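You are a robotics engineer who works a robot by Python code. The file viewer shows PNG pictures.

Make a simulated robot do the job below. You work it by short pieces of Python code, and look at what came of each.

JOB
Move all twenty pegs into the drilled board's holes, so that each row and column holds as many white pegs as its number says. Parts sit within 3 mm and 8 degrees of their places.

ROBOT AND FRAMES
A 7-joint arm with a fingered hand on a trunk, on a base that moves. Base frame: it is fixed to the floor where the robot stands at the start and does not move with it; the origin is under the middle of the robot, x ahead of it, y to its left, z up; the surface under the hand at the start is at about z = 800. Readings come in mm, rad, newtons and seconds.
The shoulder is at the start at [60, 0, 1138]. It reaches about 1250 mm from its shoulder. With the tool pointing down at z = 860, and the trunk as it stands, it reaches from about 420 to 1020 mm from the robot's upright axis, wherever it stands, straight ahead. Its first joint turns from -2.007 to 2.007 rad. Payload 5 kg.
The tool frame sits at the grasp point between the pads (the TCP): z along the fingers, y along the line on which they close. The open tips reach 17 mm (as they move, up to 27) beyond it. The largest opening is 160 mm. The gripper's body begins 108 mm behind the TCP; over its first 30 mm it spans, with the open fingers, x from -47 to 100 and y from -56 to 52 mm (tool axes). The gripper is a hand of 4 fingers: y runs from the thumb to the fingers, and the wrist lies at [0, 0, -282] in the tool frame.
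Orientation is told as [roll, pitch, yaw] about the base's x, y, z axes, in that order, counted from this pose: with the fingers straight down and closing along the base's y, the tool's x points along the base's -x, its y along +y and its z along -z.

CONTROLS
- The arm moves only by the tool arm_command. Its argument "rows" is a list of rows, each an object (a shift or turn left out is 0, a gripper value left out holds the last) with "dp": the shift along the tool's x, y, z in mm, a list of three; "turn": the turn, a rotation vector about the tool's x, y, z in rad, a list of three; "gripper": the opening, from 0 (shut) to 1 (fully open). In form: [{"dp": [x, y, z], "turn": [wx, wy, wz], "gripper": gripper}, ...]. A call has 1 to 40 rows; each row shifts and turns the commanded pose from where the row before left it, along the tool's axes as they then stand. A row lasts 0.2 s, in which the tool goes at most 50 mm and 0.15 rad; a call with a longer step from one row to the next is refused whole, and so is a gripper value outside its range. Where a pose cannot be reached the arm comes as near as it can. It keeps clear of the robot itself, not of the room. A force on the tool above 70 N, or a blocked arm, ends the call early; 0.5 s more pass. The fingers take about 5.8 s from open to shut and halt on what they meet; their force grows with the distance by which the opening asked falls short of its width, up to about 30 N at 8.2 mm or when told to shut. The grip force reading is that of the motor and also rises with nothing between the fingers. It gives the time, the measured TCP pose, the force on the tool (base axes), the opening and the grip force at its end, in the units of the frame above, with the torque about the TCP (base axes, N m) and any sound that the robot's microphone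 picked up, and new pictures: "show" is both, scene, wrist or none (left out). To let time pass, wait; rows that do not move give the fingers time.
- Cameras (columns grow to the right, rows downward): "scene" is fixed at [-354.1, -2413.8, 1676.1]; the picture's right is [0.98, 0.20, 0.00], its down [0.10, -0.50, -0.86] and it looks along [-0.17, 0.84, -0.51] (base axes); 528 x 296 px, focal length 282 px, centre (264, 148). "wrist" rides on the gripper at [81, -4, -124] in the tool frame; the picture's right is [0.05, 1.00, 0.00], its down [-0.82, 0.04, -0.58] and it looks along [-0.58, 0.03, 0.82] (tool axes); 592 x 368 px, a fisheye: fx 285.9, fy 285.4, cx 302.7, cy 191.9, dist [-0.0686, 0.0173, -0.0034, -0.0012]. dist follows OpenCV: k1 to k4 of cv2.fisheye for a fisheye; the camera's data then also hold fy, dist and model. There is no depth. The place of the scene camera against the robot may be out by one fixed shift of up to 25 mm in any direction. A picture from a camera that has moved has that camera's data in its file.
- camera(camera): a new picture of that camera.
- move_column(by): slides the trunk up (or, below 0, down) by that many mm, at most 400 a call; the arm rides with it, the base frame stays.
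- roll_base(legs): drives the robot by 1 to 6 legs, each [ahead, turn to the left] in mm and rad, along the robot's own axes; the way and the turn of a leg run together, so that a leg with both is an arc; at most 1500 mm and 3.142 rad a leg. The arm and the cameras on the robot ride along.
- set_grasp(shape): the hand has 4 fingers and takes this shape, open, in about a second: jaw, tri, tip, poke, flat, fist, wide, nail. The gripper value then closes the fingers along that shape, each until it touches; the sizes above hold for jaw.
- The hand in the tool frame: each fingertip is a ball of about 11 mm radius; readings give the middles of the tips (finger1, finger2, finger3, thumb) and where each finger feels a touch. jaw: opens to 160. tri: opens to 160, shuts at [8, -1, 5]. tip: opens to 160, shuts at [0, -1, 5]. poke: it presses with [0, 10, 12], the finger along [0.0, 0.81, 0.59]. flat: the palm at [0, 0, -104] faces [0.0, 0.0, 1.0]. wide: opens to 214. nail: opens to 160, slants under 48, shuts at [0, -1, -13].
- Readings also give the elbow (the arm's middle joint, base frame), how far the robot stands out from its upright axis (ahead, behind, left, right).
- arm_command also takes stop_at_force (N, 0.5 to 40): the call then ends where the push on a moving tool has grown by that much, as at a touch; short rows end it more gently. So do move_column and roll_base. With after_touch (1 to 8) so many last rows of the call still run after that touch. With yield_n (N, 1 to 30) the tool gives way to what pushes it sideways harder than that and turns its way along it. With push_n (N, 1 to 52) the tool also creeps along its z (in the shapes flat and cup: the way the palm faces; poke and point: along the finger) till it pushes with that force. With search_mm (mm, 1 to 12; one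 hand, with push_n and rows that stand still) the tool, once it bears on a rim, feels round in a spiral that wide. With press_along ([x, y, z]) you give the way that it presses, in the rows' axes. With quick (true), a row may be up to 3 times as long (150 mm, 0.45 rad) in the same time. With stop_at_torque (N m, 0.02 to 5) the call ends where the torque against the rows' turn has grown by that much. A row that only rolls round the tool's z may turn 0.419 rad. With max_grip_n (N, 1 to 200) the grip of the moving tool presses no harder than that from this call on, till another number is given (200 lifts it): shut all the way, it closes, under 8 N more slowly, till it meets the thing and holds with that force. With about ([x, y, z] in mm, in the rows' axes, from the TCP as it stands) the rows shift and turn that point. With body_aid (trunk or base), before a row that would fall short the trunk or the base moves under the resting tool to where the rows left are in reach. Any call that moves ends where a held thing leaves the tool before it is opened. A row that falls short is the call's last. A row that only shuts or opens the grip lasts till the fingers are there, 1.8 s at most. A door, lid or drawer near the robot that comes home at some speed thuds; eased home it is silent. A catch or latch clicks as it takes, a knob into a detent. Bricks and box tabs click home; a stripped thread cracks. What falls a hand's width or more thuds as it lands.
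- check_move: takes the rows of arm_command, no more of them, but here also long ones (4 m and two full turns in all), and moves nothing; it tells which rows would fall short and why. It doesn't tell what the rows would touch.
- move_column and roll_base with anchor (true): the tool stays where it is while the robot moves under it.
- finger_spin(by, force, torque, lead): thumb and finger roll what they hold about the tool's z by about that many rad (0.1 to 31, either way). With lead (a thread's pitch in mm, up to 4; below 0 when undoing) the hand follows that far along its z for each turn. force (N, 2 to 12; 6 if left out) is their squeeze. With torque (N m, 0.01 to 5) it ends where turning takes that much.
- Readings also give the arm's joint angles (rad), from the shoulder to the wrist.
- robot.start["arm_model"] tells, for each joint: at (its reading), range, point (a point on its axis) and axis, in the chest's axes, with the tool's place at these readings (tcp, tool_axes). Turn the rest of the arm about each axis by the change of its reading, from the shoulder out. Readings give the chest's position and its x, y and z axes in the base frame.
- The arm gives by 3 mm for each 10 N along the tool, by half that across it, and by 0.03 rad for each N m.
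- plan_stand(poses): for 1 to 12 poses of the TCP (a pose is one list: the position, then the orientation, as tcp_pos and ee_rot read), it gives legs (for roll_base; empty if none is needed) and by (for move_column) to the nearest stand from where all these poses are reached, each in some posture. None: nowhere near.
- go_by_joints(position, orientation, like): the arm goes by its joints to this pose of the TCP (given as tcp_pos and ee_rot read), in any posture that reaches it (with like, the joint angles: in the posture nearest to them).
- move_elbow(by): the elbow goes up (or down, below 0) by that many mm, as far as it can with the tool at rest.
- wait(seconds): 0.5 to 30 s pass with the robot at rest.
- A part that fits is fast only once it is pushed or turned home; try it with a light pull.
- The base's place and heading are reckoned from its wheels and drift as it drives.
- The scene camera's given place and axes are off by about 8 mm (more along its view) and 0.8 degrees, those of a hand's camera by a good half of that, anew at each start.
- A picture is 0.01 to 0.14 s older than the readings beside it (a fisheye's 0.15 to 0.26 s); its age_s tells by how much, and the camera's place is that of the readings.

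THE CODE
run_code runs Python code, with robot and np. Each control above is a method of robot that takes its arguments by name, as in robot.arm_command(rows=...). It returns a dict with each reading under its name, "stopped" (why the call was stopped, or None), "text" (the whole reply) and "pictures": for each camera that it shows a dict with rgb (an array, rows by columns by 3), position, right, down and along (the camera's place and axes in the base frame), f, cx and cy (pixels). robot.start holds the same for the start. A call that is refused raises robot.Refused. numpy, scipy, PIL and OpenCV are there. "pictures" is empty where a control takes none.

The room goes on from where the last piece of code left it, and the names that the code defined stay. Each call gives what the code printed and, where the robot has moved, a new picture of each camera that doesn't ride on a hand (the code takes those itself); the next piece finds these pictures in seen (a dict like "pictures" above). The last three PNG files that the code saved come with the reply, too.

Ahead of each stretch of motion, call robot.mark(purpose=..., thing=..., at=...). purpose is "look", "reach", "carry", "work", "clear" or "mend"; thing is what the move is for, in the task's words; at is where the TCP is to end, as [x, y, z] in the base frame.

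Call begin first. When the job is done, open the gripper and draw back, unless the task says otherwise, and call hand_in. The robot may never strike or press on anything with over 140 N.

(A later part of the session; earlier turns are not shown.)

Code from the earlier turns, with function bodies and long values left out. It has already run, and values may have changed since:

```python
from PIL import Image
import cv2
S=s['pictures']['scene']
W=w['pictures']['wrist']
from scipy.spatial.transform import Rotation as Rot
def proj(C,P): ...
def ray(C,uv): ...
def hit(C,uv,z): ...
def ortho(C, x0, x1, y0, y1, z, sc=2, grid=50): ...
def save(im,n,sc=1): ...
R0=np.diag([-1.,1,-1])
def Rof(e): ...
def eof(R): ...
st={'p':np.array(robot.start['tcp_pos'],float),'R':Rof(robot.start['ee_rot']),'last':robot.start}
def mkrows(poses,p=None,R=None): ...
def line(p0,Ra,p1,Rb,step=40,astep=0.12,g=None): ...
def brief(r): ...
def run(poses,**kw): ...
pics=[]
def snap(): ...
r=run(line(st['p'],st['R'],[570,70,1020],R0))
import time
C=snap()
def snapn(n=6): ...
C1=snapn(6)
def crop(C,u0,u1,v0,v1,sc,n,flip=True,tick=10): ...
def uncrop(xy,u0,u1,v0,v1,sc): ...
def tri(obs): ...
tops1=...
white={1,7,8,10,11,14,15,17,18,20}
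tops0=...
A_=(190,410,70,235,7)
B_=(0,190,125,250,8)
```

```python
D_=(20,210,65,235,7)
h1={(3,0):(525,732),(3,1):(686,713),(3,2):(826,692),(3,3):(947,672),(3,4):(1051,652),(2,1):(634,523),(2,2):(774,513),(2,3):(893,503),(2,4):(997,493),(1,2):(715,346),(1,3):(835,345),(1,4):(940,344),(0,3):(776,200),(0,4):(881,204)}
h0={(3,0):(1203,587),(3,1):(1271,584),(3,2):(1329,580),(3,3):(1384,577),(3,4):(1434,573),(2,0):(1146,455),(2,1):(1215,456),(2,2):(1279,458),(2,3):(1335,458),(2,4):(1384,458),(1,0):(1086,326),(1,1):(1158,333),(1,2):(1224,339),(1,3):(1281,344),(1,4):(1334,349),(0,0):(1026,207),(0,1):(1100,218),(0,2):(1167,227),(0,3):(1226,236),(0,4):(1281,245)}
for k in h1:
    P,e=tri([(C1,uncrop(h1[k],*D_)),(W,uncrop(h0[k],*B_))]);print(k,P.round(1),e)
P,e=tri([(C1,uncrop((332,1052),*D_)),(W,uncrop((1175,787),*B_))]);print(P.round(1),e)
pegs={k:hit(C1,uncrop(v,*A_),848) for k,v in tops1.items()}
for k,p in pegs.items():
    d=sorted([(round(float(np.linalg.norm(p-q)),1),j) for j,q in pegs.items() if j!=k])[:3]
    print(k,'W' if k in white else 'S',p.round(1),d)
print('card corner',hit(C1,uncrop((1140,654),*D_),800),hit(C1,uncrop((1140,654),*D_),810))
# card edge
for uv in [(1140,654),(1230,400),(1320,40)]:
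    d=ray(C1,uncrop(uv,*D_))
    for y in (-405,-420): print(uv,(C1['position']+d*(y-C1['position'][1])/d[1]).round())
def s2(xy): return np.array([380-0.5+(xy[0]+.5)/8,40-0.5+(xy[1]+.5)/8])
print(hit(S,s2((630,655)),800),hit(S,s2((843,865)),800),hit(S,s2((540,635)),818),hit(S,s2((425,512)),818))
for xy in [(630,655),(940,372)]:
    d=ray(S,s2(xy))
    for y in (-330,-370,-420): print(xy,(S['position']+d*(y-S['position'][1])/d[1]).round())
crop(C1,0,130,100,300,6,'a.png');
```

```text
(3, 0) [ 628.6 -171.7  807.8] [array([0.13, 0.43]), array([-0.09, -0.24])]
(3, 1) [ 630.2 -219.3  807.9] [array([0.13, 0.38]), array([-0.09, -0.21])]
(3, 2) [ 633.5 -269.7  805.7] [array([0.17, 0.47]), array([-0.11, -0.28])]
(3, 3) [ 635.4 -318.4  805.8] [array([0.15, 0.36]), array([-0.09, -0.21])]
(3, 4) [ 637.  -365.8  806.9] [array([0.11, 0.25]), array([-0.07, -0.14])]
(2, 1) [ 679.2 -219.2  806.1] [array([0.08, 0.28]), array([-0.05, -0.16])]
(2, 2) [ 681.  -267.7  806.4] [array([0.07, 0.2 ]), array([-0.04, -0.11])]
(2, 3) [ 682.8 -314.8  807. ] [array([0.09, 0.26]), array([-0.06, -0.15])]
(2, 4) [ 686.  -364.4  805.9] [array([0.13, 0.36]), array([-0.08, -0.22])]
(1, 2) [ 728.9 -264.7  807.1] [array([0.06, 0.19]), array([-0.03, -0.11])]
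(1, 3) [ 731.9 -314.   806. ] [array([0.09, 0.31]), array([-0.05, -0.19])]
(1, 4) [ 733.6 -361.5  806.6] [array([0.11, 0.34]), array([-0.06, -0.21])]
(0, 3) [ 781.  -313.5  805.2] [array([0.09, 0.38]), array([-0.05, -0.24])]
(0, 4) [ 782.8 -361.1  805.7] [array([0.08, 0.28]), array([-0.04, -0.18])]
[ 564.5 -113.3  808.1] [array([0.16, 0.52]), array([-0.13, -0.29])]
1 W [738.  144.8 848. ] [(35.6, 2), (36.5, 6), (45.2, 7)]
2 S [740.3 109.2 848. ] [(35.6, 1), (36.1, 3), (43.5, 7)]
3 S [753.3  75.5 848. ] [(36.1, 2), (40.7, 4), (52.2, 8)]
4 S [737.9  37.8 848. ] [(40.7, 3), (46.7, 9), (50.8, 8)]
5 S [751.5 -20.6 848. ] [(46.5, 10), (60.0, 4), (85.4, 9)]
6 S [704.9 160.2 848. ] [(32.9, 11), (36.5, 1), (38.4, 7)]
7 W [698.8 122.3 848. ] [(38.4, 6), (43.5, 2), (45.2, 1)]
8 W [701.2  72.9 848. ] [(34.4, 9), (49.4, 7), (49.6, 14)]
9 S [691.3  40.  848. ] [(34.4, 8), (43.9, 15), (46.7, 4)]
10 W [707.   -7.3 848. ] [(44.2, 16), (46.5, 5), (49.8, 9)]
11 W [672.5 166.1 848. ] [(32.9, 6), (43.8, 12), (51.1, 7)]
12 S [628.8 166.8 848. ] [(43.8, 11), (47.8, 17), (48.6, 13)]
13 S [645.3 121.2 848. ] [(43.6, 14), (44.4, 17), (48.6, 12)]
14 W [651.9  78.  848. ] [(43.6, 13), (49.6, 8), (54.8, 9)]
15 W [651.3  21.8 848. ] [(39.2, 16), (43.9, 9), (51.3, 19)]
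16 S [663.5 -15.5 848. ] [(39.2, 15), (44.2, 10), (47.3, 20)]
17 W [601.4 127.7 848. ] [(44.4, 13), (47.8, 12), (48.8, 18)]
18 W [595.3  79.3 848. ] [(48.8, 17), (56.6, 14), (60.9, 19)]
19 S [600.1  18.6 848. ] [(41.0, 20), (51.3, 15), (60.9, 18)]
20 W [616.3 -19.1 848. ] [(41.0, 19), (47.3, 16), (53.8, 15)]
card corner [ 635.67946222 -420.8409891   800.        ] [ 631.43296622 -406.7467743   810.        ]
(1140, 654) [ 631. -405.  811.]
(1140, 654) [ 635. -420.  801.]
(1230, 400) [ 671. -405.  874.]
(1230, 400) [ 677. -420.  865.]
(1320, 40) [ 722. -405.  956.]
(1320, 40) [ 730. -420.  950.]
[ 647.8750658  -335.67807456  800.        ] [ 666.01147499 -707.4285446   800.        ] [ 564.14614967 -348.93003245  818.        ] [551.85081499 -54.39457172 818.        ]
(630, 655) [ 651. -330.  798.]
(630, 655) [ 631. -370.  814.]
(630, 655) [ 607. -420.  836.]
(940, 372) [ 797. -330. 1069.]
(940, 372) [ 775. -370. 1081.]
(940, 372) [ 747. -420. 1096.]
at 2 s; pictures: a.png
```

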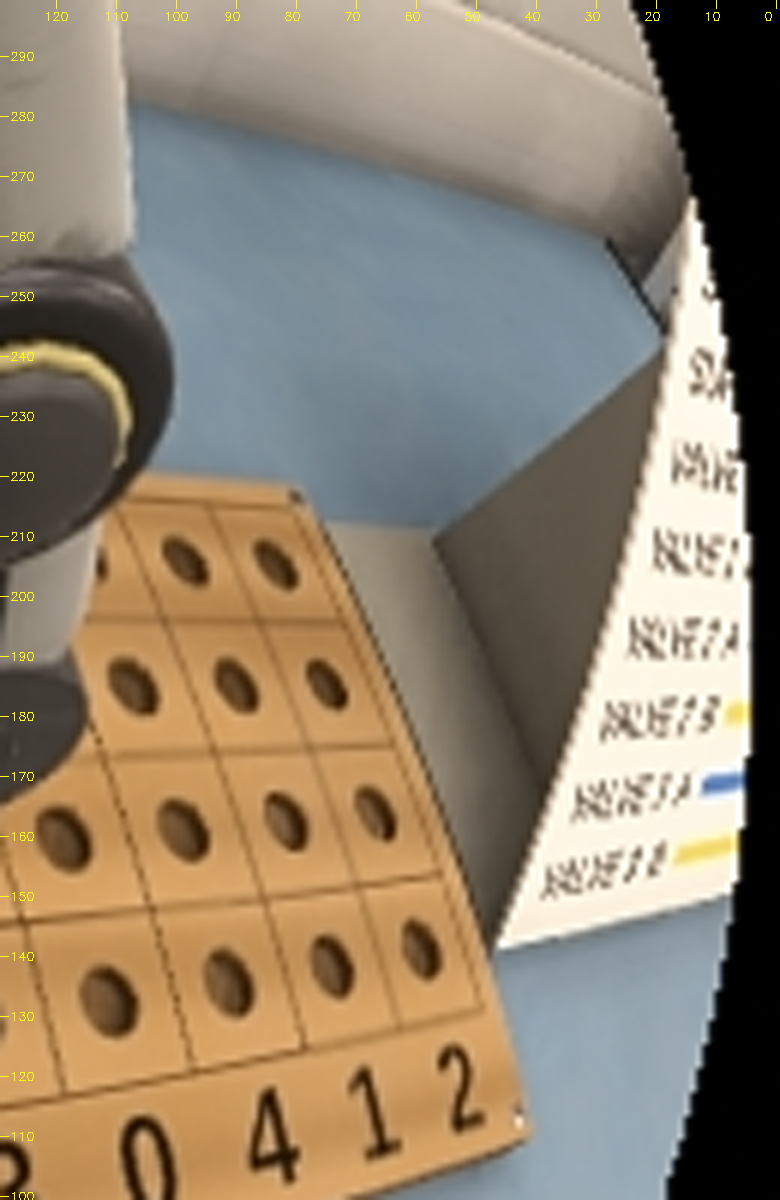

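```python
robot.mark(purpose='reach',thing='first peg',at=[600,19,843])
r=robot.set_grasp(shape='tip'); st['last']=r; print(r['text'])
time.sleep(0.3)
C=snap(); save(C['rgb'][::-1,::-1].copy(),'w.png',2.5)
S=robot.camera(camera='scene')['pictures']['scene']
Image.fromarray(S['rgb']).crop((390,0,528,150)).resize((1104,1200),Image.BICUBIC).save('s.png')
```

```text
clock: 3.4
tcp_pos: [569.9, 69.0, 1019.1]
ee_rot: [0.001, 0.0, 0.0]
ft_force: [-0.3, -1.7, -0.1]
moment: [0.01, 0.0, 0.05]
opening: 160.0
finger_force: 0.0
shape: tip
fingertips: [[30.8, 124.3, -14.2], [0.2, 89.7, 6.4], [-30.1, 124.3, -14.2], [0.4, -92.8, 3.6]]
joint angles: [0.103, 0.269, 0.271, 2.135, -0.103, 0.75, -1.337]
elbow: [232.0, -4.7, 1607.8]
trunk travel left (down, up): [-493.0, 497.0]
robot x, y, heading: [1.7, -0.5, 0.001]
stands out: [633.0, 310.0, 350.0, 350.0]
chest position: [1.0, -1.1, 1137.6]
chest axes: [[1.0, 0.0, -0.0001], [0.0, 1.0, -0.0001], [0.0001, 0.0001, 1.0]]
at 3 s; pictures: scene, w.png, s.png
```

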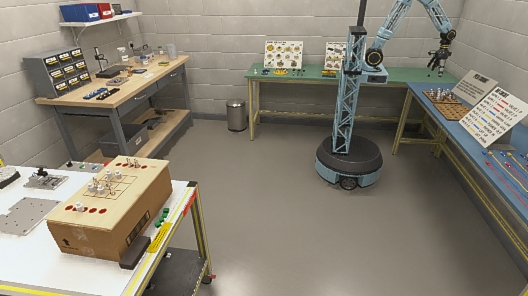

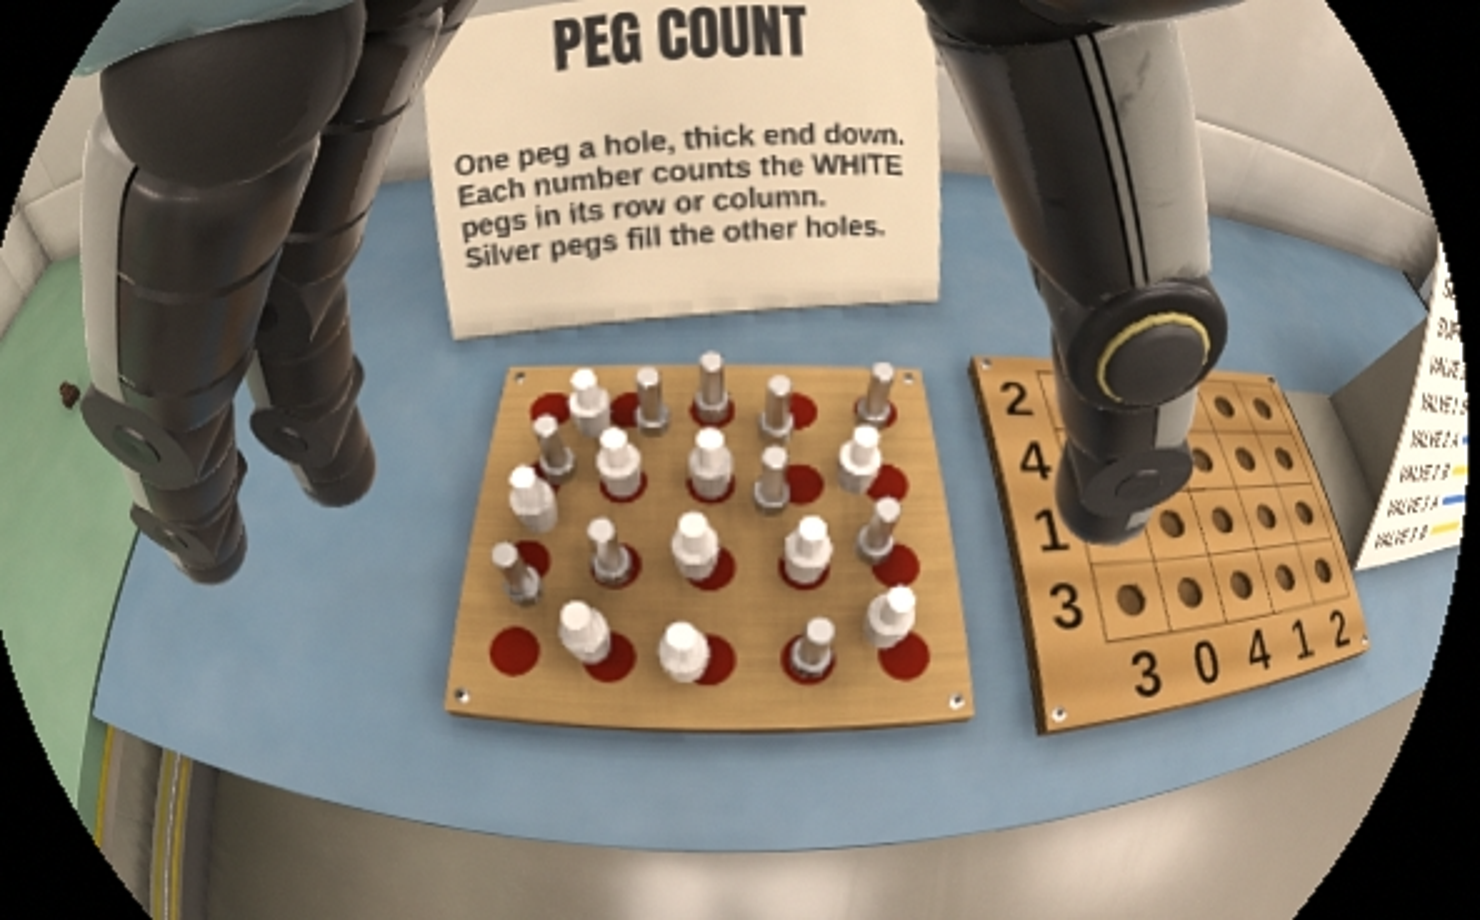

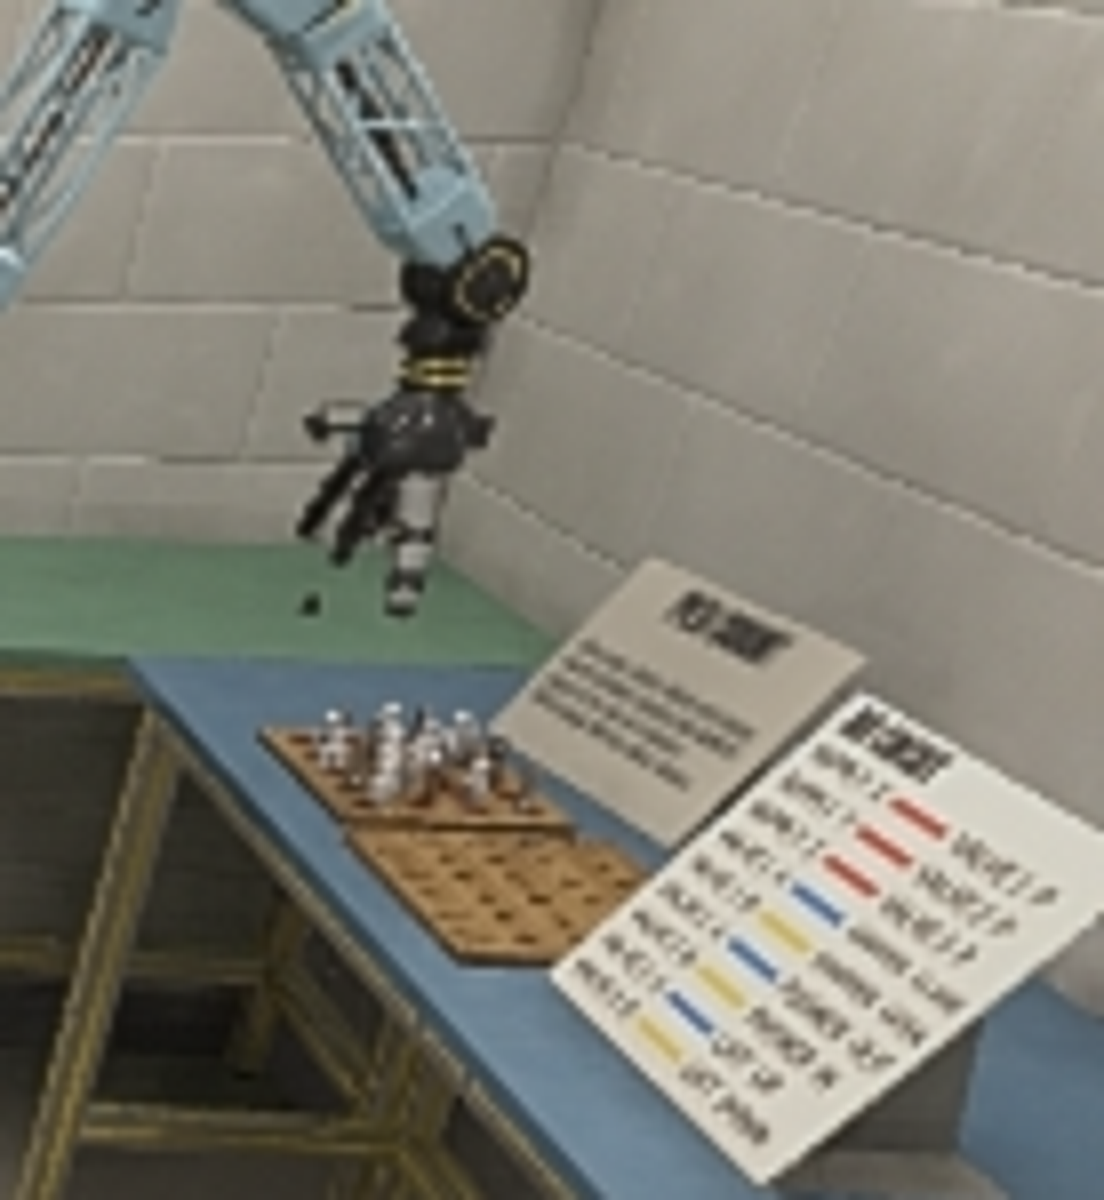

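```python
C2=snapn(6)
def shift(a,b,box=(200,400,80,230)):
    g=lambda C: cv2.cvtColor(C['rgb'],cv2.COLOR_RGB2GRAY).astype(np.float32)[box[2]:box[3],box[0]:box[1]]
    return cv2.phaseCorrelate(g(a),g(b))
print(len(pics))
for i in range(1,len(pics)):
    print(i,shift(pics[i],C2),pics[i]['position'],pics[i]['along'],pics[i]['right'],pics[i]['age_s'])
print(proj(C2,pegs[14])-proj(C1,pegs[14]))
r=robot.camera(camera='wrist');print(r.keys())
crop(C2,190,420,70,235,7,'a.png');crop(C2,20,210,65,235,7,'b.png');
```

```text
5
1 ((6.9195966955111174, -1.607807839426954), 0.9174901931762696) [ 489.6   64.  1144. ] [ 0.5753  0.0331 -0.8173] [-0.0515  0.9986  0.0043] 0.254
2 ((6.923248996580753, -1.5946262334001915), 0.9162713149388632) [ 489.6   64.  1144. ] [ 0.5753  0.0331 -0.8173] [-0.0515  0.9986  0.0043] 0.254
3 ((-0.0010797523810595067, -0.004933532694991527), 0.9986406735420227) [ 488.4   65.2 1143. ] [ 0.5767  0.0306 -0.8164] [-0.0507  0.9988  0.0017] 0.255
4 ((0.0, 0.0), 1.0) [ 488.4   65.2 1143. ] [ 0.5767  0.0306 -0.8164] [-0.0507  0.9988  0.0017] 0.255
[-0.29791248  0.80466963]
dict_keys(['stopped', 'text', 'taken', 'pictures'])
at 3 s; pictures: a.png, b.png
```

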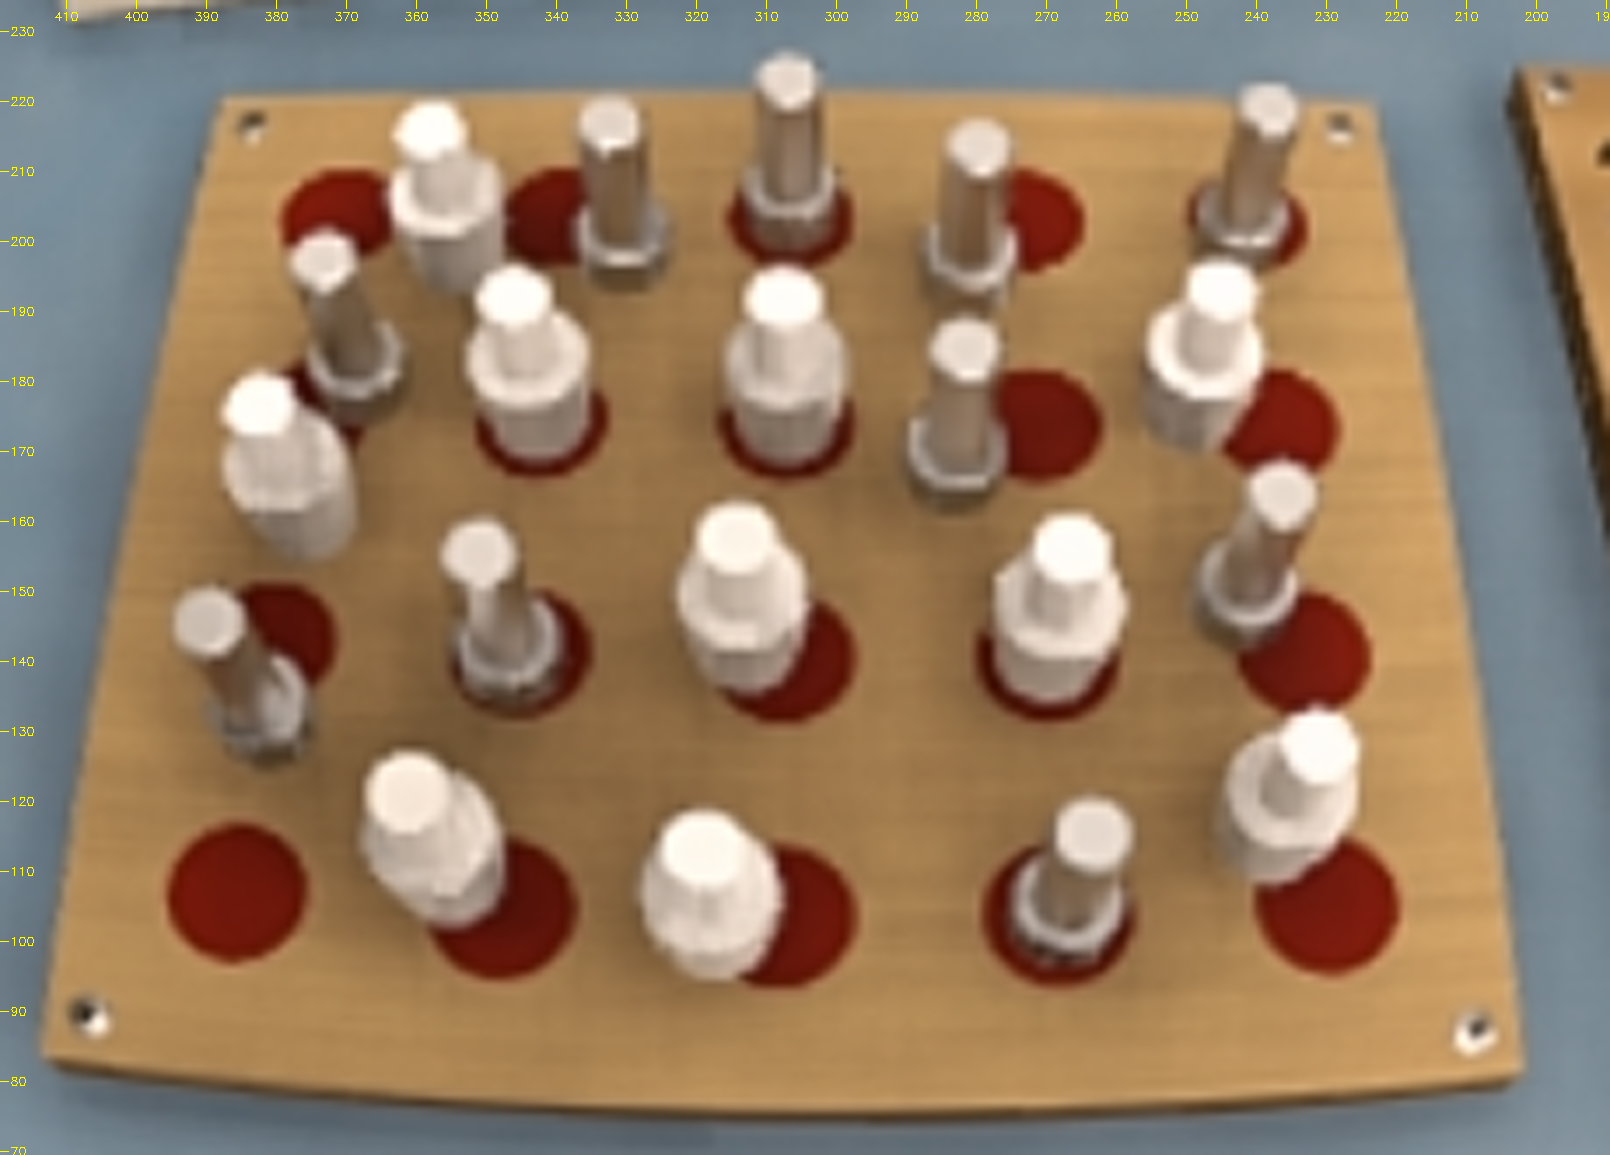

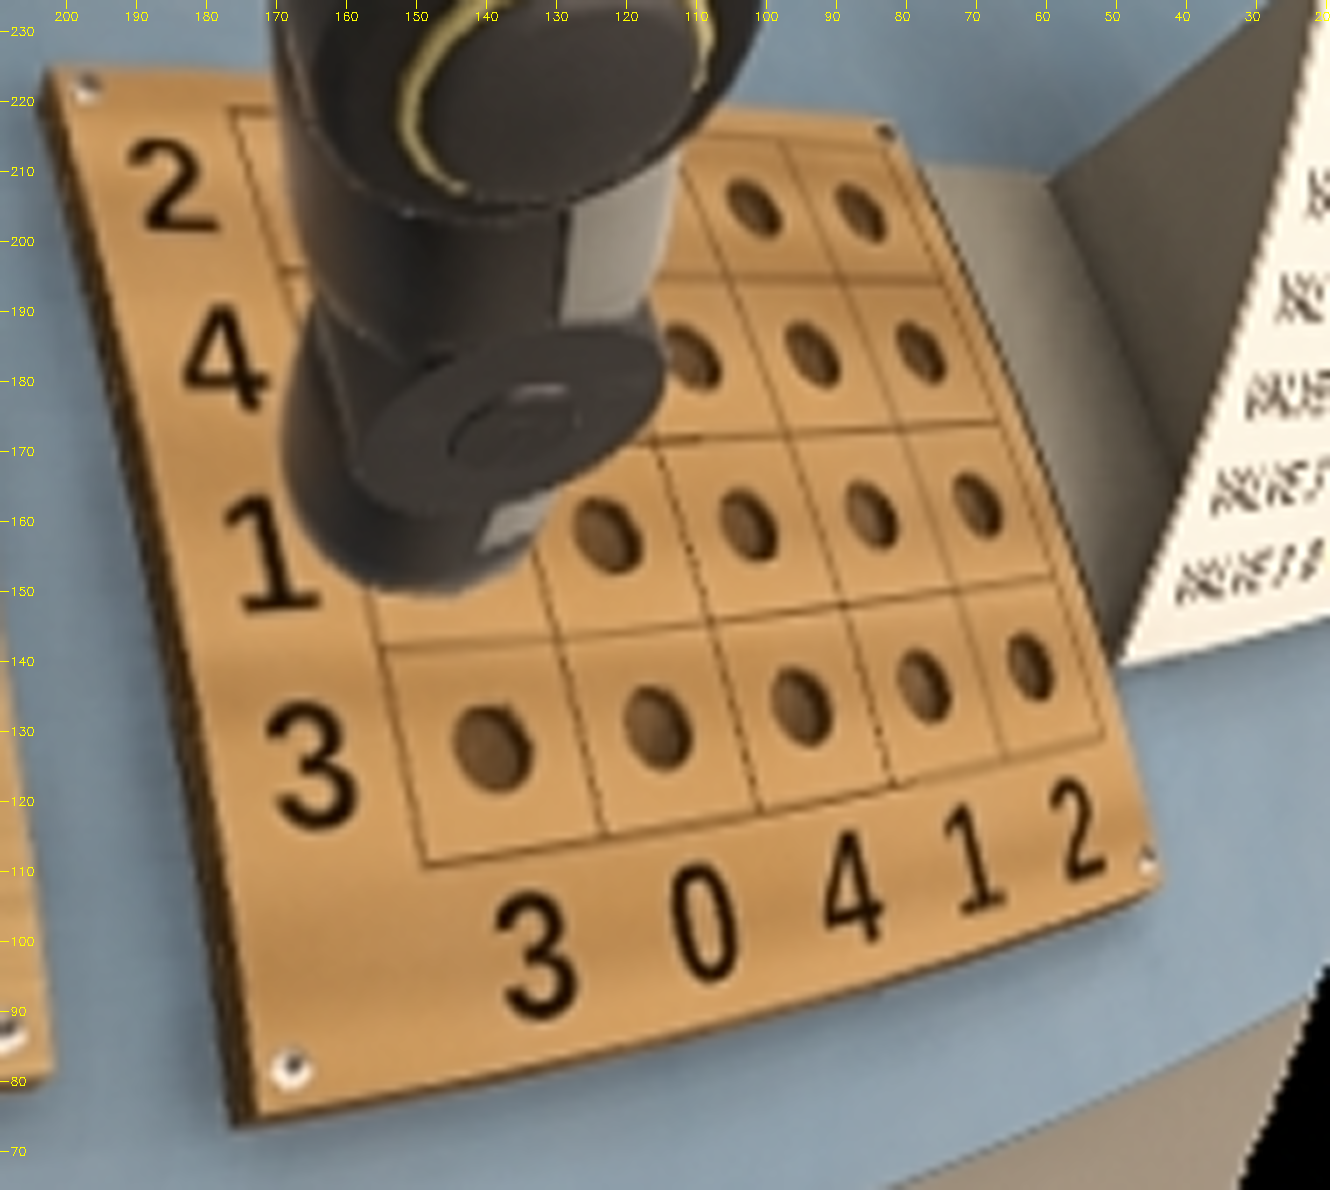

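```python
A2=(190,420,70,235,7)
tops2={1:(430,127),2:(609,122),3:(788,79),4:(979,146),5:(1268,109),6:(323,258),7:(514,293),8:(784,294),9:(965,347),10:(1221,287),11:(258,402),12:(209,620),13:(478,551),14:(735,535),15:(1072,547),16:(1282,492),17:(408,790),18:(702,848),19:(1093,833),20:(1319,743)}
for k in tops0:
    P,e=tri([(C2,uncrop(tops2[k],*A2)),(W,uncrop(tops0[k],*B_))]);print(k,P.round(1),e)
for a,b in [((89,1017),(342,838)),((1475,1032),(1052,760)),((252,127),(101,72)),((1326,905),(968,682)),((1304,653),(903,512))]:
    P,e=tri([(C2,uncrop(a,*A2)),(W,uncrop(b,*B_))]);print(P.round(1),e)
h2={(3,0):(492,748),(3,1):(657,729),(3,2):(801,707),(3,3):(924,686),(3,4):(1030,667),(2,1):(607,536),(2,2):(748,525),(2,3):(872,514),(2,4):(977,506),(1,3):(813,354),(1,4):(921,353),(0,3):(754,208),(0,4):(861,213)}
for k in h2:
    P,e=tri([(C2,uncrop(h2[k],*D_)),(W,uncrop(h0[k],*B_))]);print(k,P.round(1),e)
```

```text
5 [739.   -8.4 857.4] [array([-0.02,  0.07]), array([-0.01, -0.03])]
10 [698.7   3.6 855. ] [array([0.07, 0.6 ]), array([-0.06, -0.36])]
9 [683.1  49.9 855.5] [array([0.06, 0.52]), array([-0.06, -0.32])]
16 [655.5  -4.  856.7] [array([0.1, 0.7]), array([-0.09, -0.41])]
15 [644.7  31.9 855.2] [array([0.12, 0.77]), array([-0.1 , -0.46])]
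14 [643.8  87.1 856.3] [array([0.1 , 0.69]), array([-0.09, -0.44])]
20 [610.1  -7.7 855.1] [array([0.13, 0.7 ]), array([-0.11, -0.4 ])]
18 [589.4  88.4 856.4] [array([0.18, 0.99]), array([-0.16, -0.62])]
17 [595.4 134.9 856.1] [array([0.17, 0.93]), array([-0.14, -0.63])]
[560.  197.1 815.6] [array([0.11, 0.57]), array([-0.11, -0.45])]
[570.8 -43.6 815.8] [array([0.17, 0.73]), array([-0.15, -0.42])]
[762.3 206.  814.6] [array([0.1 , 0.75]), array([-0.07, -0.61])]
[594.9 -17.6 815.1] [array([0.01, 0.13]), array([-0.03, -0.06])]
[645.1 -16.3 814.3] [array([0.05, 0.35]), array([-0.05, -0.2 ])]
(3, 0) [ 621.2 -154.9  817.8] [array([0.22, 0.89]), array([-0.18, -0.51])]
(3, 1) [ 622.5 -200.6  818.3] [array([0.22, 0.82]), array([-0.18, -0.47])]
(3, 2) [ 625.6 -249.1  816.4] [array([0.25, 0.86]), array([-0.2, -0.5])]
(3, 3) [ 627.1 -294.9  817.2] [array([0.2 , 0.65]), array([-0.16, -0.38])]
(3, 4) [ 628.  -338.7  819.2] [array([0.19, 0.57]), array([-0.15, -0.33])]
(2, 1) [ 670.5 -201.5  815.8] [array([0.16, 0.76]), array([-0.13, -0.45])]
(2, 2) [ 671.6 -246.8  817.1] [array([0.12, 0.55]), array([-0.1 , -0.32])]
(2, 3) [ 673.9 -293.7  817.2] [array([0.14, 0.6 ]), array([-0.12, -0.35])]
(2, 4) [ 675.7 -339.   817.4] [array([0.22, 0.79]), array([-0.17, -0.48])]
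(1, 3) [ 721.4 -292.4  816.4] [array([0.12, 0.65]), array([-0.1 , -0.39])]
(1, 4) [ 723.  -338.6  816.8] [array([0.14, 0.69]), array([-0.12, -0.42])]
(0, 3) [ 769.  -292.2  815.3] [array([0.12, 0.78]), array([-0.1 , -0.49])]
(0, 4) [ 770.2 -337.4  816.2] [array([0.12, 0.73]), array([-0.1 , -0.46])]
at 3 s; pictures: none, as the robot has not moved
```

```python
from scipy.optimize import least_squares
from scipy.ndimage import map_coordinates
def samp(C,P,img=None):
    uv=proj(C,P); img=C['rgb'].astype(np.float32) if img is None else img
    sh=uv.shape[:-1]; uv=uv.reshape(-1,2)
    if img.ndim==2: return map_coordinates(img,[uv[:,1],uv[:,0]],order=1,mode='constant').reshape(sh)
    return np.stack([map_coordinates(img[...,c],[uv[:,1],uv[:,0]],order=1,mode='constant') for c in range(3)],-1).reshape(sh+(3,))
def chan(C,kind):
    f=C['rgb'].astype(np.float32)
    if kind=='hole': return -np.log(f.mean(2)+60)*100
    if kind=='red': return -f[...,1]
    return f[...,2]
def circ(C,P,r,kind,search=4,fixr=False):
    img=chan(C,kind); a=np.linspace(0,2*np.pi,48,endpoint=False); U=np.stack([np.cos(a),np.sin(a),0*a],-1)
    P=np.array(P,float); px=np.linalg.norm(P-C['position'])/286
    g=np.arange(-search,search+.01,0.5); G=np.stack(list(np.meshgrid(g,g,indexing='ij'))+[np.zeros((len(g),len(g)))],-1).reshape(-1,1,3)
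    d=samp(C,P+G+U*(r-px),img)-samp(C,P+G+U*(r+px),img)
    sc=np.clip(d,-25,25).mean(1); P=P+G[sc.argmax(),0]
    rr=r
    for it in range(2):
        t=np.linspace(-2*px,2*px,33)
        d=samp(C,P+U[:,None]*(rr+t-.6*px)[None,:,None],img)-samp(C,P+U[:,None]*(rr+t+.6*px)[None,:,None],img)
        m=d.max(1); w=np.clip(d-0.6*m[:,None],0,None); e=rr+(w*t).sum(1)/(w.sum(1)+1e-9)
        ok=(m>max(5,0.25*np.percentile(m,80)))&(d.argmax(1)>1)&(d.argmax(1)<31)
        if ok.sum()<10: return P,r,0,9
        E=(P+U*e[:,None])[ok,:2]
        f=least_squares(lambda x:np.r_[np.linalg.norm(E-x[:2],axis=1)-x[2],(x[2]-r)*(10 if fixr else .2)],[P[0],P[1],rr],loss='soft_l1',f_scale=.15*px)
        P=np.array([f.x[0],f.x[1],P[2]]); rr=f.x[2]
    res=np.abs(f.fun[:-1])
    return P,rr,(res<.4*px).sum()/48,np.median(res)/px
# nominal camera in tool frame
def camtool(C):
    R=Rof(C['rot']); return R.T@(C['position']-C['tcp']), R.T@np.stack([C['right'],C['down'],C['along']],1)
for C in (W,C1,C2): print(camtool(C)[0].round(2), Rot.from_matrix(camtool(C)[1]).as_rotvec().round(4))
tc0,Rc0=camtool(C2); Rc0=Rot.from_matrix(Rc0).as_matrix()
cal=np.zeros(6)
def cc(C,c=None,dv=None):
    c=cal if c is None else c
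    Rw=Rot.from_matrix(np.stack([C['right'],C['down'],C['along']],1)).as_matrix(); Rt=Rw@Rc0.T
    Rn=Rt@Rot.from_rotvec(c[3:6]).as_matrix()@Rc0; p=C['position']+Rt@c[:3]
    if dv is not None: Rn=Rot.from_rotvec(dv[3:]).as_matrix()@Rn; p=p+dv[:3]
    D=dict(C); D.update(position=p,right=Rn[:,0],down=Rn[:,1],along=Rn[:,2]); return D
views=[W,C2]; obs=[]
for vi,(C,hh,box) in enumerate([(W,h0,B_),(C2,h2,D_)]):
    for k,v in hh.items():
        P,rr,q,e=circ(C,hit(C,uncrop(v,*box),817),9.5,'hole',2); print(vi,k,P.round(1),round(rr,2),round(q,2),round(e,2))
        obs.append((vi,('h',)+k,proj(C,P)))
for vi,(C,hh,box) in enumerate([(W,tops0,B_),(C2,tops2,A2)]):
    for k,v in hh.items():
        P0=hit(C,uncrop(v,*box),856)
        P,rr,q,e=circ(C,P0,6,'top',1); print(vi,k,P.round(1),(P-P0).round(1),round(rr,2),round(q,2),round(e,2))
        obs.append((vi,('p',k),proj(C,P if vi else P0)))
```

```text
[  81.63   -4.31 -123.72] [-0.49   -0.4687  1.4681]
[  80.52   -4.36 -124.94] [-0.49   -0.4661  1.466 ]
[  81.5    -3.68 -123.9 ] [-0.4914 -0.4661  1.4681]
0 (3, 0) [ 622.7 -155.2  817. ] 9.21 0.9 0.13
0 (3, 1) [ 624.2 -203.1  817. ] 8.55 0.77 0.21
0 (3, 2) [ 626.9 -249.5  817. ] 8.39 0.77 0.18
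0 (3, 3) [ 628.5 -297.   817. ] 8.88 0.58 0.24
0 (3, 4) [ 630.3 -343.5  817. ] 9.0 0.65 0.22
0 (2, 0) [ 668.7 -153.7  817. ] 9.19 0.77 0.16
0 (2, 1) [ 671.5 -200.8  817. ] 8.8 0.75 0.16
0 (2, 2) [ 672.8 -248.4  817. ] 8.57 0.62 0.26
0 (2, 3) [ 675.  -295.1  817. ] 8.95 0.58 0.3
0 (2, 4) [ 677.5 -341.2  817. ] 9.22 0.67 0.24
0 (1, 0) [ 715.8 -151.4  817. ] 8.77 0.71 0.21
0 (1, 1) [ 717.9 -199.3  817. ] 8.55 0.62 0.19
0 (1, 2) [ 719.9 -246.1  817. ] 8.58 0.71 0.22
0 (1, 3) [ 722.2 -292.1  817. ] 8.67 0.62 0.31
0 (1, 4) [ 724.5 -338.8  817. ] 8.6 0.65 0.26
0 (0, 0) [ 761.9 -149.8  817. ] 9.37 0.67 0.19
0 (0, 1) [ 764.1 -196.9  817. ] 9.01 0.65 0.21
0 (0, 2) [ 766.6 -243.8  817. ] 8.89 0.73 0.16
0 (0, 3) [ 769.8 -289.9  817. ] 8.82 0.67 0.26
0 (0, 4) [ 771.6 -336.4  817. ] 9.9 0.67 0.23
1 (3, 0) [ 620.1 -155.7  817. ] 9.75 1.0 0.13
1 (3, 1) [ 622.  -201.9  817. ] 9.7 1.0 0.13
1 (3, 2) [ 623.9 -248.6  817. ] 9.7 0.98 0.14
1 (3, 3) [ 626.  -294.8  817. ] 9.59 0.92 0.09
1 (3, 4) [ 627.8 -341.4  817. ] 9.43 1.0 0.09
1 (2, 1) [ 668.6 -200.4  817. ] 9.74 0.96 0.11
1 (2, 2) [ 670.4 -246.8  817. ] 9.4 0.98 0.12
1 (2, 3) [ 672.5 -293.1  817. ] 9.45 1.0 0.14
1 (2, 4) [ 674.6 -339.7  817. ] 9.59 0.85 0.15
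1 (1, 3) [ 719.3 -291.1  817. ] 9.65 0.96 0.13
1 (1, 4) [ 721.4 -337.9  817. ] 9.61 0.92 0.16
1 (0, 3) [ 765.6 -289.5  817. ] 9.37 0.98 0.09
1 (0, 4) [ 767.8 -335.7  817. ] 9.43 0.88 0.14
0 5 [740.9 -10.7 856. ] [ 0.2 -0.3  0. ] 5.81 0.6 0.23
0 10 [699.3   3.4 856. ] [ 0.5 -1.1  0. ] 6.85 0.79 0.25
0 9 [684.1  47.9 856. ] [ 0.7 -2.4  0. ] 6.32 0.85 0.22
0 16 [657.5  -7.  856. ] [ 0.4 -1.7  0. ] 6.64 0.75 0.21
0 15 [644.9  31.3 856. ] [-0.3 -1.3  0. ] 6.98 0.9 0.13
0 14 [645.   86.1 856. ] [-0.1 -0.4  0. ] 6.85 0.88 0.16
0 20 [610.6  -7.7 856. ] [ 0.2 -1.2  0. ] 6.74 0.9 0.13
0 18 [590.   87.4 856. ] [-0.8 -0.4  0. ] 6.63 0.92 0.14
0 17 [596.6 134.3 856. ] [-0.2 -0.3  0. ] 6.89 0.85 0.18
1 1 [726.7 151.7 856. ] [-0.7 -0.   0. ] 6.7 0.77 0.16
1 2 [729.6 117.3 856. ] [-0.3 -0.   0. ] 6.07 0.81 0.27
1 3 [741.9  84.2 856. ] [-0.2  0.1  0. ] 5.88 0.52 0.39
1 4 [727.3  47.3 856. ] [-0.  -0.3  0. ] 6.11 0.67 0.28
1 5 [740.7  -9.1 856. ] [ 0.6 -0.3  0. ] 5.85 0.73 0.19
1 6 [695.3 166.5 856. ] [-0.3 -0.1  0. ] 6.19 0.79 0.19
1 7 [688.9 129.9 856. ] [-0.5  0.1  0. ] 6.59 0.96 0.17
1 8 [691.1  81.9 856. ] [-0.5  0.1  0. ] 6.64 0.96 0.13
1 9 [681.7  49.7 856. ] [-0.3 -0.2  0. ] 6.15 0.79 0.17
1 10 [696.5   3.6 856. ] [-0.6 -0.2  0. ] 6.51 0.88 0.12
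1 11 [663.4 172.1 856. ] [-0.5 -0.5  0. ] 6.53 0.92 0.16
1 12 [620.9 172.8 856. ] [-0.2 -0.   0. ] 6.21 0.94 0.15
1 13 [637.  128.7 856. ] [-0.5 -0.2  0. ] 6.11 0.92 0.15
1 14 [642.6  86.7 856. ] [-0.5 -0.3  0. ] 6.56 0.88 0.09
1 15 [643.1  31.9 856. ] [-0.3  0.1  0. ] 6.44 0.92 0.1
1 16 [654.9  -4.3 856. ] [ 0.  -0.1  0. ] 5.92 0.85 0.14
1 17 [594.1 134.6 856. ] [-0.3  0.   0. ] 6.74 0.88 0.09
1 18 [588.3  88.1 856. ] [-0.1 -0.1  0. ] 6.41 0.79 0.12
1 19 [593.1  28.9 856. ] [-0.2 -0.   0. ] 5.88 1.0 0.09
1 20 [608.4  -7.7 856. ] [-0.5 -0.1  0. ] 6.43 0.81 0.13
at 3 s; pictures: none, as the robot has not moved
```

```python
M={'board':np.array([760.,-148,0.04,46.5,817]),'pegs':{k:hit(C2,uncrop(v,*A2),856)[:2] for k,v in tops2.items()},'ztop':856.,'tray':np.array([735.,177,0.04,48,815.])}
def gridpt(b,i,j):
    c,s=np.cos(b[2]),np.sin(b[2]); dx,dy=-i*b[3],-j*b[3]
    return np.array([b[0]+c*dx-s*dy,b[1]+s*dx+c*dy,b[4]])
def hole(i,j): return gridpt(M['board'],i,j)
def peg(k): return np.r_[M['pegs'][k],M['ztop']]
toolobs=[]
def BA(verbose=True):
    global cal,DV
    nv=len(views)
    x0=np.r_[cal,M['board'],M['ztop'],np.concatenate([M['pegs'][k] for k in range(1,21)]),M['tray'],np.zeros(6*nv)]
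    byv=[[o for o in obs if o[0]==vi] for vi in range(nv)]
    def pt(x,key):
        if key[0]=='h': return gridpt(x[6:11],key[1],key[2])
        if key[0]=='r': return gridpt(x[52:57],key[1],key[2])
        return np.r_[x[12+2*(key[1]-1):12+2*key[1]],x[11]]
    def f(x):
        res=[x[:3]/4,x[3:6]/0.008]
        for vi,C in enumerate(views):
            dv=x[57+6*vi:63+6*vi]; res+=[dv[:3]/.4,dv[3:]/.0012]
            if not byv[vi]: continue
            D=cc(C,x[:6],dv); P=np.array([pt(x,o[1]) for o in byv[vi]])
            res.append(((proj(D,P)-np.array([o[2] for o in byv[vi]]))/(0.5 if vi==0 else .3)).ravel())
        res.append((x[52:57]-x0[52:57])/np.array([20,20,.1,5,10]))
        return np.concatenate(res)
    s=least_squares(f,x0,loss='soft_l1',f_scale=1.5,x_scale='jac'); x=s.x
    sd=np.sqrt(np.diag(np.linalg.pinv(s.jac.T@s.jac)))
    cal=x[:6];M['board']=x[6:11];M['ztop']=x[11];M['tray']=x[52:57];DV=x[57:].reshape(-1,6)
    for k in range(1,21): M['pegs'][k]=x[12+2*(k-1):12+2*k]
    if verbose:
        print('cal',cal.round(4),'sd',sd[:6].round(4));print('board',M['board'].round(3),sd[6:11].round(2),'ztop',round(M['ztop'],2),'tray',M['tray'].round(3),'rms',np.sqrt(np.mean(s.fun**2)).round(2));print(DV.round(4))
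np.set_printoptions(suppress=True,linewidth=160)
BA()
D2=cc(C2)
def unw(xy): return np.array([591.5-(xy[0]+.5)/2.5,367.5-(xy[1]+.5)/2.5])
print('peg card bottom',hit(D2,unw((453,339)),802),hit(D2,unw((938,302)),802))
print('air card corner',hit(D2,uncrop((1122,666),*D_),800),hit(D2,uncrop((1122,666),*D_),806))
# scene camera shift from known corners
S0=seen['scene'] if 'scene' in seen else S
kn=[(hit(D2,uncrop((1160,887),*D_),817),(540,635)),(hit(D2,uncrop((256,1116),*D_),817),(425,512)),(hit(D2,uncrop((42,1056),*A2),815),(338,410)),(hit(D2,uncrop((1122,666),*D_),802),(630,655)),(hit(D2,unw((453,339)),802),(568,405)),(hit(D2,unw((938,302)),802),(748,530))]
def Sx(x):
    D=dict(S); Rr=Rot.from_rotvec(x[3:]).as_matrix(); D.update(position=S['position']+x[:3],right=Rr@S['right'],down=Rr@S['down'],along=Rr@S['along']); return D
f=least_squares(lambda x:np.r_[np.concatenate([proj(Sx(x),P)-s2(q) for P,q in kn])/.4,x[:3]/15,x[3:]/.014],np.zeros(6)); print(f.x.round(3),f.fun.round(1))
SS=Sx(f.x)
n=np.cross(ray(D2,uncrop((1122,666),*D_)),ray(D2,uncrop((1312,0),*D_))); d=ray(SS,s2((940,372)))
print('air top-left',SS['position']+d*((D2['position']-SS['position'])@n)/(d@n), 'bottom right',hit(SS,s2((843,865)),802))
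n=np.cross(ray(D2,unw((938,302))),ray(D2,unw((940,100)))); d=ray(SS,s2((947,340)))
print('peg card top-right',SS['position']+d*((D2['position']-SS['position'])@n)/(d@n))
```

```text
cal [0.0016 0.0015 0.0029 0.0007 0.0022 0.0053] sd [4.     4.     4.     0.0028 0.0037 0.0028]
board [ 757.186 -150.655    0.038   46.486  817.77 ] [4.78 4.46 0.   0.34 5.02] ztop 856.1 tray [735.   177.     0.04  48.   815.  ] rms 0.28
[[-0.031  -0.009   0.0075  0.0002  0.     -0.0002]
 [ 0.0309  0.009  -0.0075 -0.0002  0.      0.0001]]
peg card bottom [804.88392665 267.57377733 802.        ] [854.98184808 -73.23368303 802.        ]
air card corner [ 628.71227221 -410.6078026   800.        ] [ 626.2577821  -402.28453761  806.        ]
[-2.872  0.209 11.321 -0.003  0.021 -0.013] [-0.4 -2.1 -0.7 -1.6  0.4 -0.3  0.2  2.2 -0.5  1.8  0.9 -0.1 -0.2  0.   0.8 -0.2  1.5 -0.9]
air top-left [ 782.50192945 -391.49443301 1063.81833401] bottom right [ 646.50583288 -755.85116733  802.        ]
peg card top-right [964.42618084 -59.62444945 992.07757197]
at 3 s; pictures: none, as the robot has not moved
```

```python
target=[[1,0,1,0,0],[1,0,1,1,1],[0,0,1,0,0],[1,0,1,0,1]]
print(np.sum(target,1),np.sum(target,0))
ROLL=0.0
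def Rg(yaw,tilt,roll=None):
    roll=ROLL if roll is None else roll
    return Rot.from_euler('z',yaw,degrees=True).as_matrix()@Rot.from_euler('y',-tilt,degrees=True).as_matrix()@Rot.from_euler('x',roll,degrees=True).as_matrix()@R0
PINCH=np.array([0,-1,5.])
def handpts(op=22):
    h=op/2+11; L=[]
    def seg(a,b,r0,r1,n):
        for t in np.linspace(0,1,n): L.append(np.r_[np.array(a)*(1-t)+np.array(b)*t,r0*(1-t)+r1*t])
    seg([0,h-1,6],[0,h+10,-22],11,13,5); seg([0,-h-1,4],[0,-h-12,-24],11,14,5)
    seg([0,h+10,-22],[0,50,-60],13,14,3); seg([0,-h-12,-24],[0,-50,-60],14,15,3)
    for x in (-30,30): seg([x,124,-14],[x,40,-104],11.5,16,12)
    for x in (-35,35):
        for y in (-42,42):
            for z in (-110,-150): L.append([x,y,z,15])
    L.append([85,-4,-124,18]); L.append([0,0,-212,45]); L.append([0,0,-282,65])
    return np.array(L)
HP=handpts()
cards=[(np.array([627,-405,802.]),np.array([20,-350,0.]),np.array([155,12,262.])),(np.array([855,-73,802.]),np.array([-50,341,0.]),np.array([110,15,190.]))]
def carddist(P):
    out=[]
    for o,a,b in cards:
        s=np.clip((P-o)@a/(a@a),0,1);t=np.clip((P-o)@b/(b@b),0,1)
        out.append(np.linalg.norm(P-o-s[:,None]*a-t[:,None]*b,axis=1))
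    return np.min(out,0)
def clear(pp,R,tops):
    P=pp+(HP[:,:3]-PINCH)@R.T
    c=(carddist(P)-HP[:,3]).min()
    if len(tops)==0: return 99,c
    T=np.array(tops); dr=np.clip(np.linalg.norm(P[:,None,:2]-T[None,:,:2],axis=2)-6.3,0,None); dz=np.clip(P[:,None,2]-T[None,:,2],0,None)
    return (np.hypot(dr,dz)-HP[:,3:4]).min(),c
print(Rg(-90,15).round(2))
GD=8
def htop(i,j): return hole(i,j)+[0,0,28]
for tilt in (0,15):
  print('tilt',tilt)
  for k in (12,17,18,19,20,11,13):
    print(k,[(y,)+tuple(np.round(clear(peg(k)-[0,0,GD],Rg(y,tilt),[peg(j) for j in range(1,21) if j!=k])).astype(int).tolist()) for y in range(-105,16,15)])
  order=[(i,j) for j in (4,3,2,1,0) for i in (3,2,1,0)]
  for n,hk in enumerate(order):
    if hk[1] in (4,3,0): print(hk,[(y,)+tuple(np.round(clear(htop(*hk)-[0,0,GD],Rg(y,tilt),[htop(*q) for q in order[:n]])).astype(int).tolist()) for y in range(-105,16,15)])
```

```text
[2 4 1 3] [3 0 4 1 2]
[[-0.    1.    0.  ]
 [ 0.97  0.   -0.26]
 [-0.26  0.   -0.97]]
tilt 0
12 [(-105, 0, 82), (-90, -2, 80), (-75, 1, 81), (-60, 6, 81), (-45, 3, 89), (-30, 2, 104), (-15, 5, 129), (0, 6, 159), (15, 3, 189)]
17 [(-105, -1, 109), (-90, -1, 108), (-75, 2, 108), (-60, 7, 109), (-45, 2, 117), (-30, 2, 132), (-15, 3, 153), (0, 3, 181), (15, 6, 213)]
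18 [(-105, 9, 120), (-90, 3, 119), (-75, 4, 119), (-60, 4, 120), (-45, 0, 128), (-30, 3, 143), (-15, 3, 165), (0, 3, 193), (15, 6, 224)]
19 [(-105, 7, 124), (-90, 3, 123), (-75, 3, 123), (-60, 1, 123), (-45, 5, 131), (-30, 0, 147), (-15, 7, 169), (0, 1, 196), (15, -3, 228)]
20 [(-105, 0, 116), (-90, 2, 114), (-75, 0, 115), (-60, 0, 115), (-45, 3, 123), (-30, 0, 138), (-15, 7, 160), (0, 0, 187), (15, -4, 218)]
11 [(-105, -10, 45), (-90, -9, 44), (-75, -3, 45), (-60, 3, 45), (-45, 7, 53), (-30, 6, 68), (-15, 8, 92), (0, 11, 121), (15, 7, 148)]
13 [(-105, 0, 74), (-90, 0, 72), (-75, 4, 73), (-60, 10, 73), (-45, 7, 81), (-30, 6, 96), (-15, 3, 116), (0, -1, 142), (15, -1, 173)]
(3, 4) [(-105, 99, -4), (-90, 99, 14), (-75, 99, 30), (-60, 99, 43), (-45, 99, 47), (-30, 99, 42), (-15, 99, 36), (0, 99, 31), (15, 99, 26)]
(2, 4) [(-105, 4, 2), (-90, 2, 8), (-75, 3, 21), (-60, 8, 34), (-45, 14, 28), (-30, 21, 16), (-15, 28, 6), (0, 33, 3), (15, 30, -2)]
(1, 4) [(-105, 4, 1), (-90, 2, 14), (-75, 3, 15), (-60, 8, 2), (-45, 14, -8), (-30, 21, -3), (-15, 28, -6), (0, 33, 5), (15, 30, 7)]
(0, 4) [(-105, 4, 13), (-90, 2, 12), (-75, 3, 1), (-60, 8, -5), (-45, 14, 3), (-30, 21, 14), (-15, 28, 14), (0, 33, 6), (15, 30, -4)]
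(3, 3) [(-105, 11, 41), (-90, 6, 60), (-75, 30, 74), (-60, 23, 85), (-45, 16, 83), (-30, 10, 73), (-15, 4, 67), (0, 2, 64), (15, 3, 58)]
(2, 3) [(-105, 4, 46), (-90, 2, 55), (-75, 3, 67), (-60, 8, 63), (-45, 14, 53), (-30, 10, 46), (-15, 4, 45), (0, 2, 45), (15, 3, 45)]
(1, 3) [(-105, 4, 45), (-90, 2, 56), (-75, 3, 53), (-60, 8, 43), (-45, 14, 38), (-30, 10, 38), (-15, 4, 41), (0, 2, 49), (15, 3, 46)]
(0, 3) [(-105, 4, 56), (-90, 2, 56), (-75, 3, 47), (-60, 8, 40), (-45, 14, 39), (-30, 10, 45), (-15, 4, 54), (0, 2, 51), (15, 3, 43)]
(3, 0) [(-105, 11, 138), (-90, 6, 124), (-75, 30, 126), (-60, 23, 123), (-45, 16, 128), (-30, 10, 144), (-15, 4, 167), (0, 2, 190), (15, 3, 189)]
(2, 0) [(-105, 4, 106), (-90, 2, 88), (-75, 3, 85), (-60, 8, 86), (-45, 14, 87), (-30, 10, 102), (-15, 4, 124), (0, 2, 151), (15, 3, 182)]
(1, 0) [(-105, 4, 83), (-90, 2, 57), (-75, 3, 47), (-60, 8, 53), (-45, 14, 48), (-30, 10, 62), (-15, 4, 83), (0, 2, 108), (15, 3, 138)]
(0, 0) [(-105, 4, 72), (-90, 2, 40), (-75, 3, 13), (-60, 8, 19), (-45, 14, 11), (-30, 10, 22), (-15, 4, 43), (0, 2, 68), (15, 3, 96)]
tilt 15
12 [(-105, -2, 76), (-90, -2, 76), (-75, 3, 83), (-60, 8, 87), (-45, 4, 96), (-30, 2, 112), (-15, 3, 137), (0, 7, 167), (15, 3, 189)]
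17 [(-105, -2, 104), (-90, 1, 103), (-75, 6, 111), (-60, 4, 114), (-45, 1, 123), (-30, 3, 139), (-15, 4, 161), (0, 2, 189), (15, 4, 220)]
18 [(-105, 6, 115), (-90, -1, 115), (-75, -4, 122), (-60, -1, 125), (-45, 7, 134), (-30, 4, 150), (-15, 2, 173), (0, 4, 200), (15, 9, 231)]
19 [(-105, 0, 119), (-90, 1, 118), (-75, 1, 126), (-60, -7, 129), (-45, 2, 138), (-30, 1, 154), (-15, 4, 177), (0, 3, 204), (15, -2, 235)]
20 [(-105, -9, 110), (-90, 1, 110), (-75, -4, 117), (-60, -8, 120), (-45, 7, 129), (-30, -6, 145), (-15, 1, 168), (0, -2, 195), (15, -5, 226)]
11 [(-105, -10, 40), (-90, -8, 40), (-75, -2, 47), (-60, 3, 50), (-45, 9, 59), (-30, 6, 76), (-15, 6, 101), (0, 9, 129), (15, 9, 148)]
13 [(-105, 1, 68), (-90, -1, 68), (-75, 1, 75), (-60, 6, 79), (-45, 5, 88), (-30, 6, 103), (-15, 5, 125), (0, 0, 151), (15, -2, 180)]
(3, 4) [(-105, 99, 13), (-90, 99, 34), (-75, 99, 53), (-60, 99, 52), (-45, 99, 47), (-30, 99, 42), (-15, 99, 37), (0, 99, 33), (15, 99, 29)]
(2, 4) [(-105, 7, 27), (-90, 2, 39), (-75, 2, 47), (-60, 5, 41), (-45, 11, 34), (-30, 17, 26), (-15, 25, 19), (0, 31, 10), (15, 27, 3)]
(1, 4) [(-105, 7, 40), (-90, 2, 50), (-75, 2, 42), (-60, 5, 32), (-45, 11, 22), (-30, 17, 12), (-15, 25, 4), (0, 31, 4), (15, 27, 9)]
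(0, 4) [(-105, 7, 53), (-90, 2, 42), (-75, 2, 32), (-60, 5, 23), (-45, 11, 18), (-30, 17, 13), (-15, 25, 7), (0, 31, 7), (15, 27, -8)]
(3, 3) [(-105, 14, 56), (-90, 13, 80), (-75, 30, 99), (-60, 24, 94), (-45, 18, 89), (-30, 12, 84), (-15, 7, 78), (0, 2, 72), (15, 2, 64)]
(2, 3) [(-105, 7, 70), (-90, 2, 85), (-75, 2, 93), (-60, 5, 87), (-45, 11, 79), (-30, 12, 70), (-15, 7, 60), (0, 2, 50), (15, 2, 43)]
(1, 3) [(-105, 7, 81), (-90, 2, 92), (-75, 2, 84), (-60, 5, 74), (-45, 11, 64), (-30, 12, 56), (-15, 7, 51), (0, 2, 46), (15, 2, 46)]
(0, 3) [(-105, 7, 99), (-90, 2, 89), (-75, 2, 78), (-60, 5, 69), (-45, 11, 62), (-30, 12, 58), (-15, 7, 53), (0, 2, 51), (15, 2, 38)]
(3, 0) [(-105, 14, 132), (-90, 13, 119), (-75, 30, 123), (-60, 24, 127), (-45, 18, 134), (-30, 12, 151), (-15, 7, 174), (0, 2, 195), (15, 2, 188)]
(2, 0) [(-105, 7, 100), (-90, 2, 82), (-75, 2, 81), (-60, 5, 89), (-45, 11, 94), (-30, 12, 110), (-15, 7, 131), (0, 2, 159), (15, 2, 181)]
(1, 0) [(-105, 7, 77), (-90, 2, 51), (-75, 2, 42), (-60, 5, 54), (-45, 11, 54), (-30, 12, 70), (-15, 7, 91), (0, 2, 117), (15, 2, 146)]
(0, 0) [(-105, 7, 61), (-90, 2, 35), (-75, 2, 8), (-60, 5, 16), (-45, 11, 15), (-30, 12, 30), (-15, 7, 51), (0, 2, 77), (15, 2, 105)]
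at 3 s; pictures: none, as the robot has not moved
```

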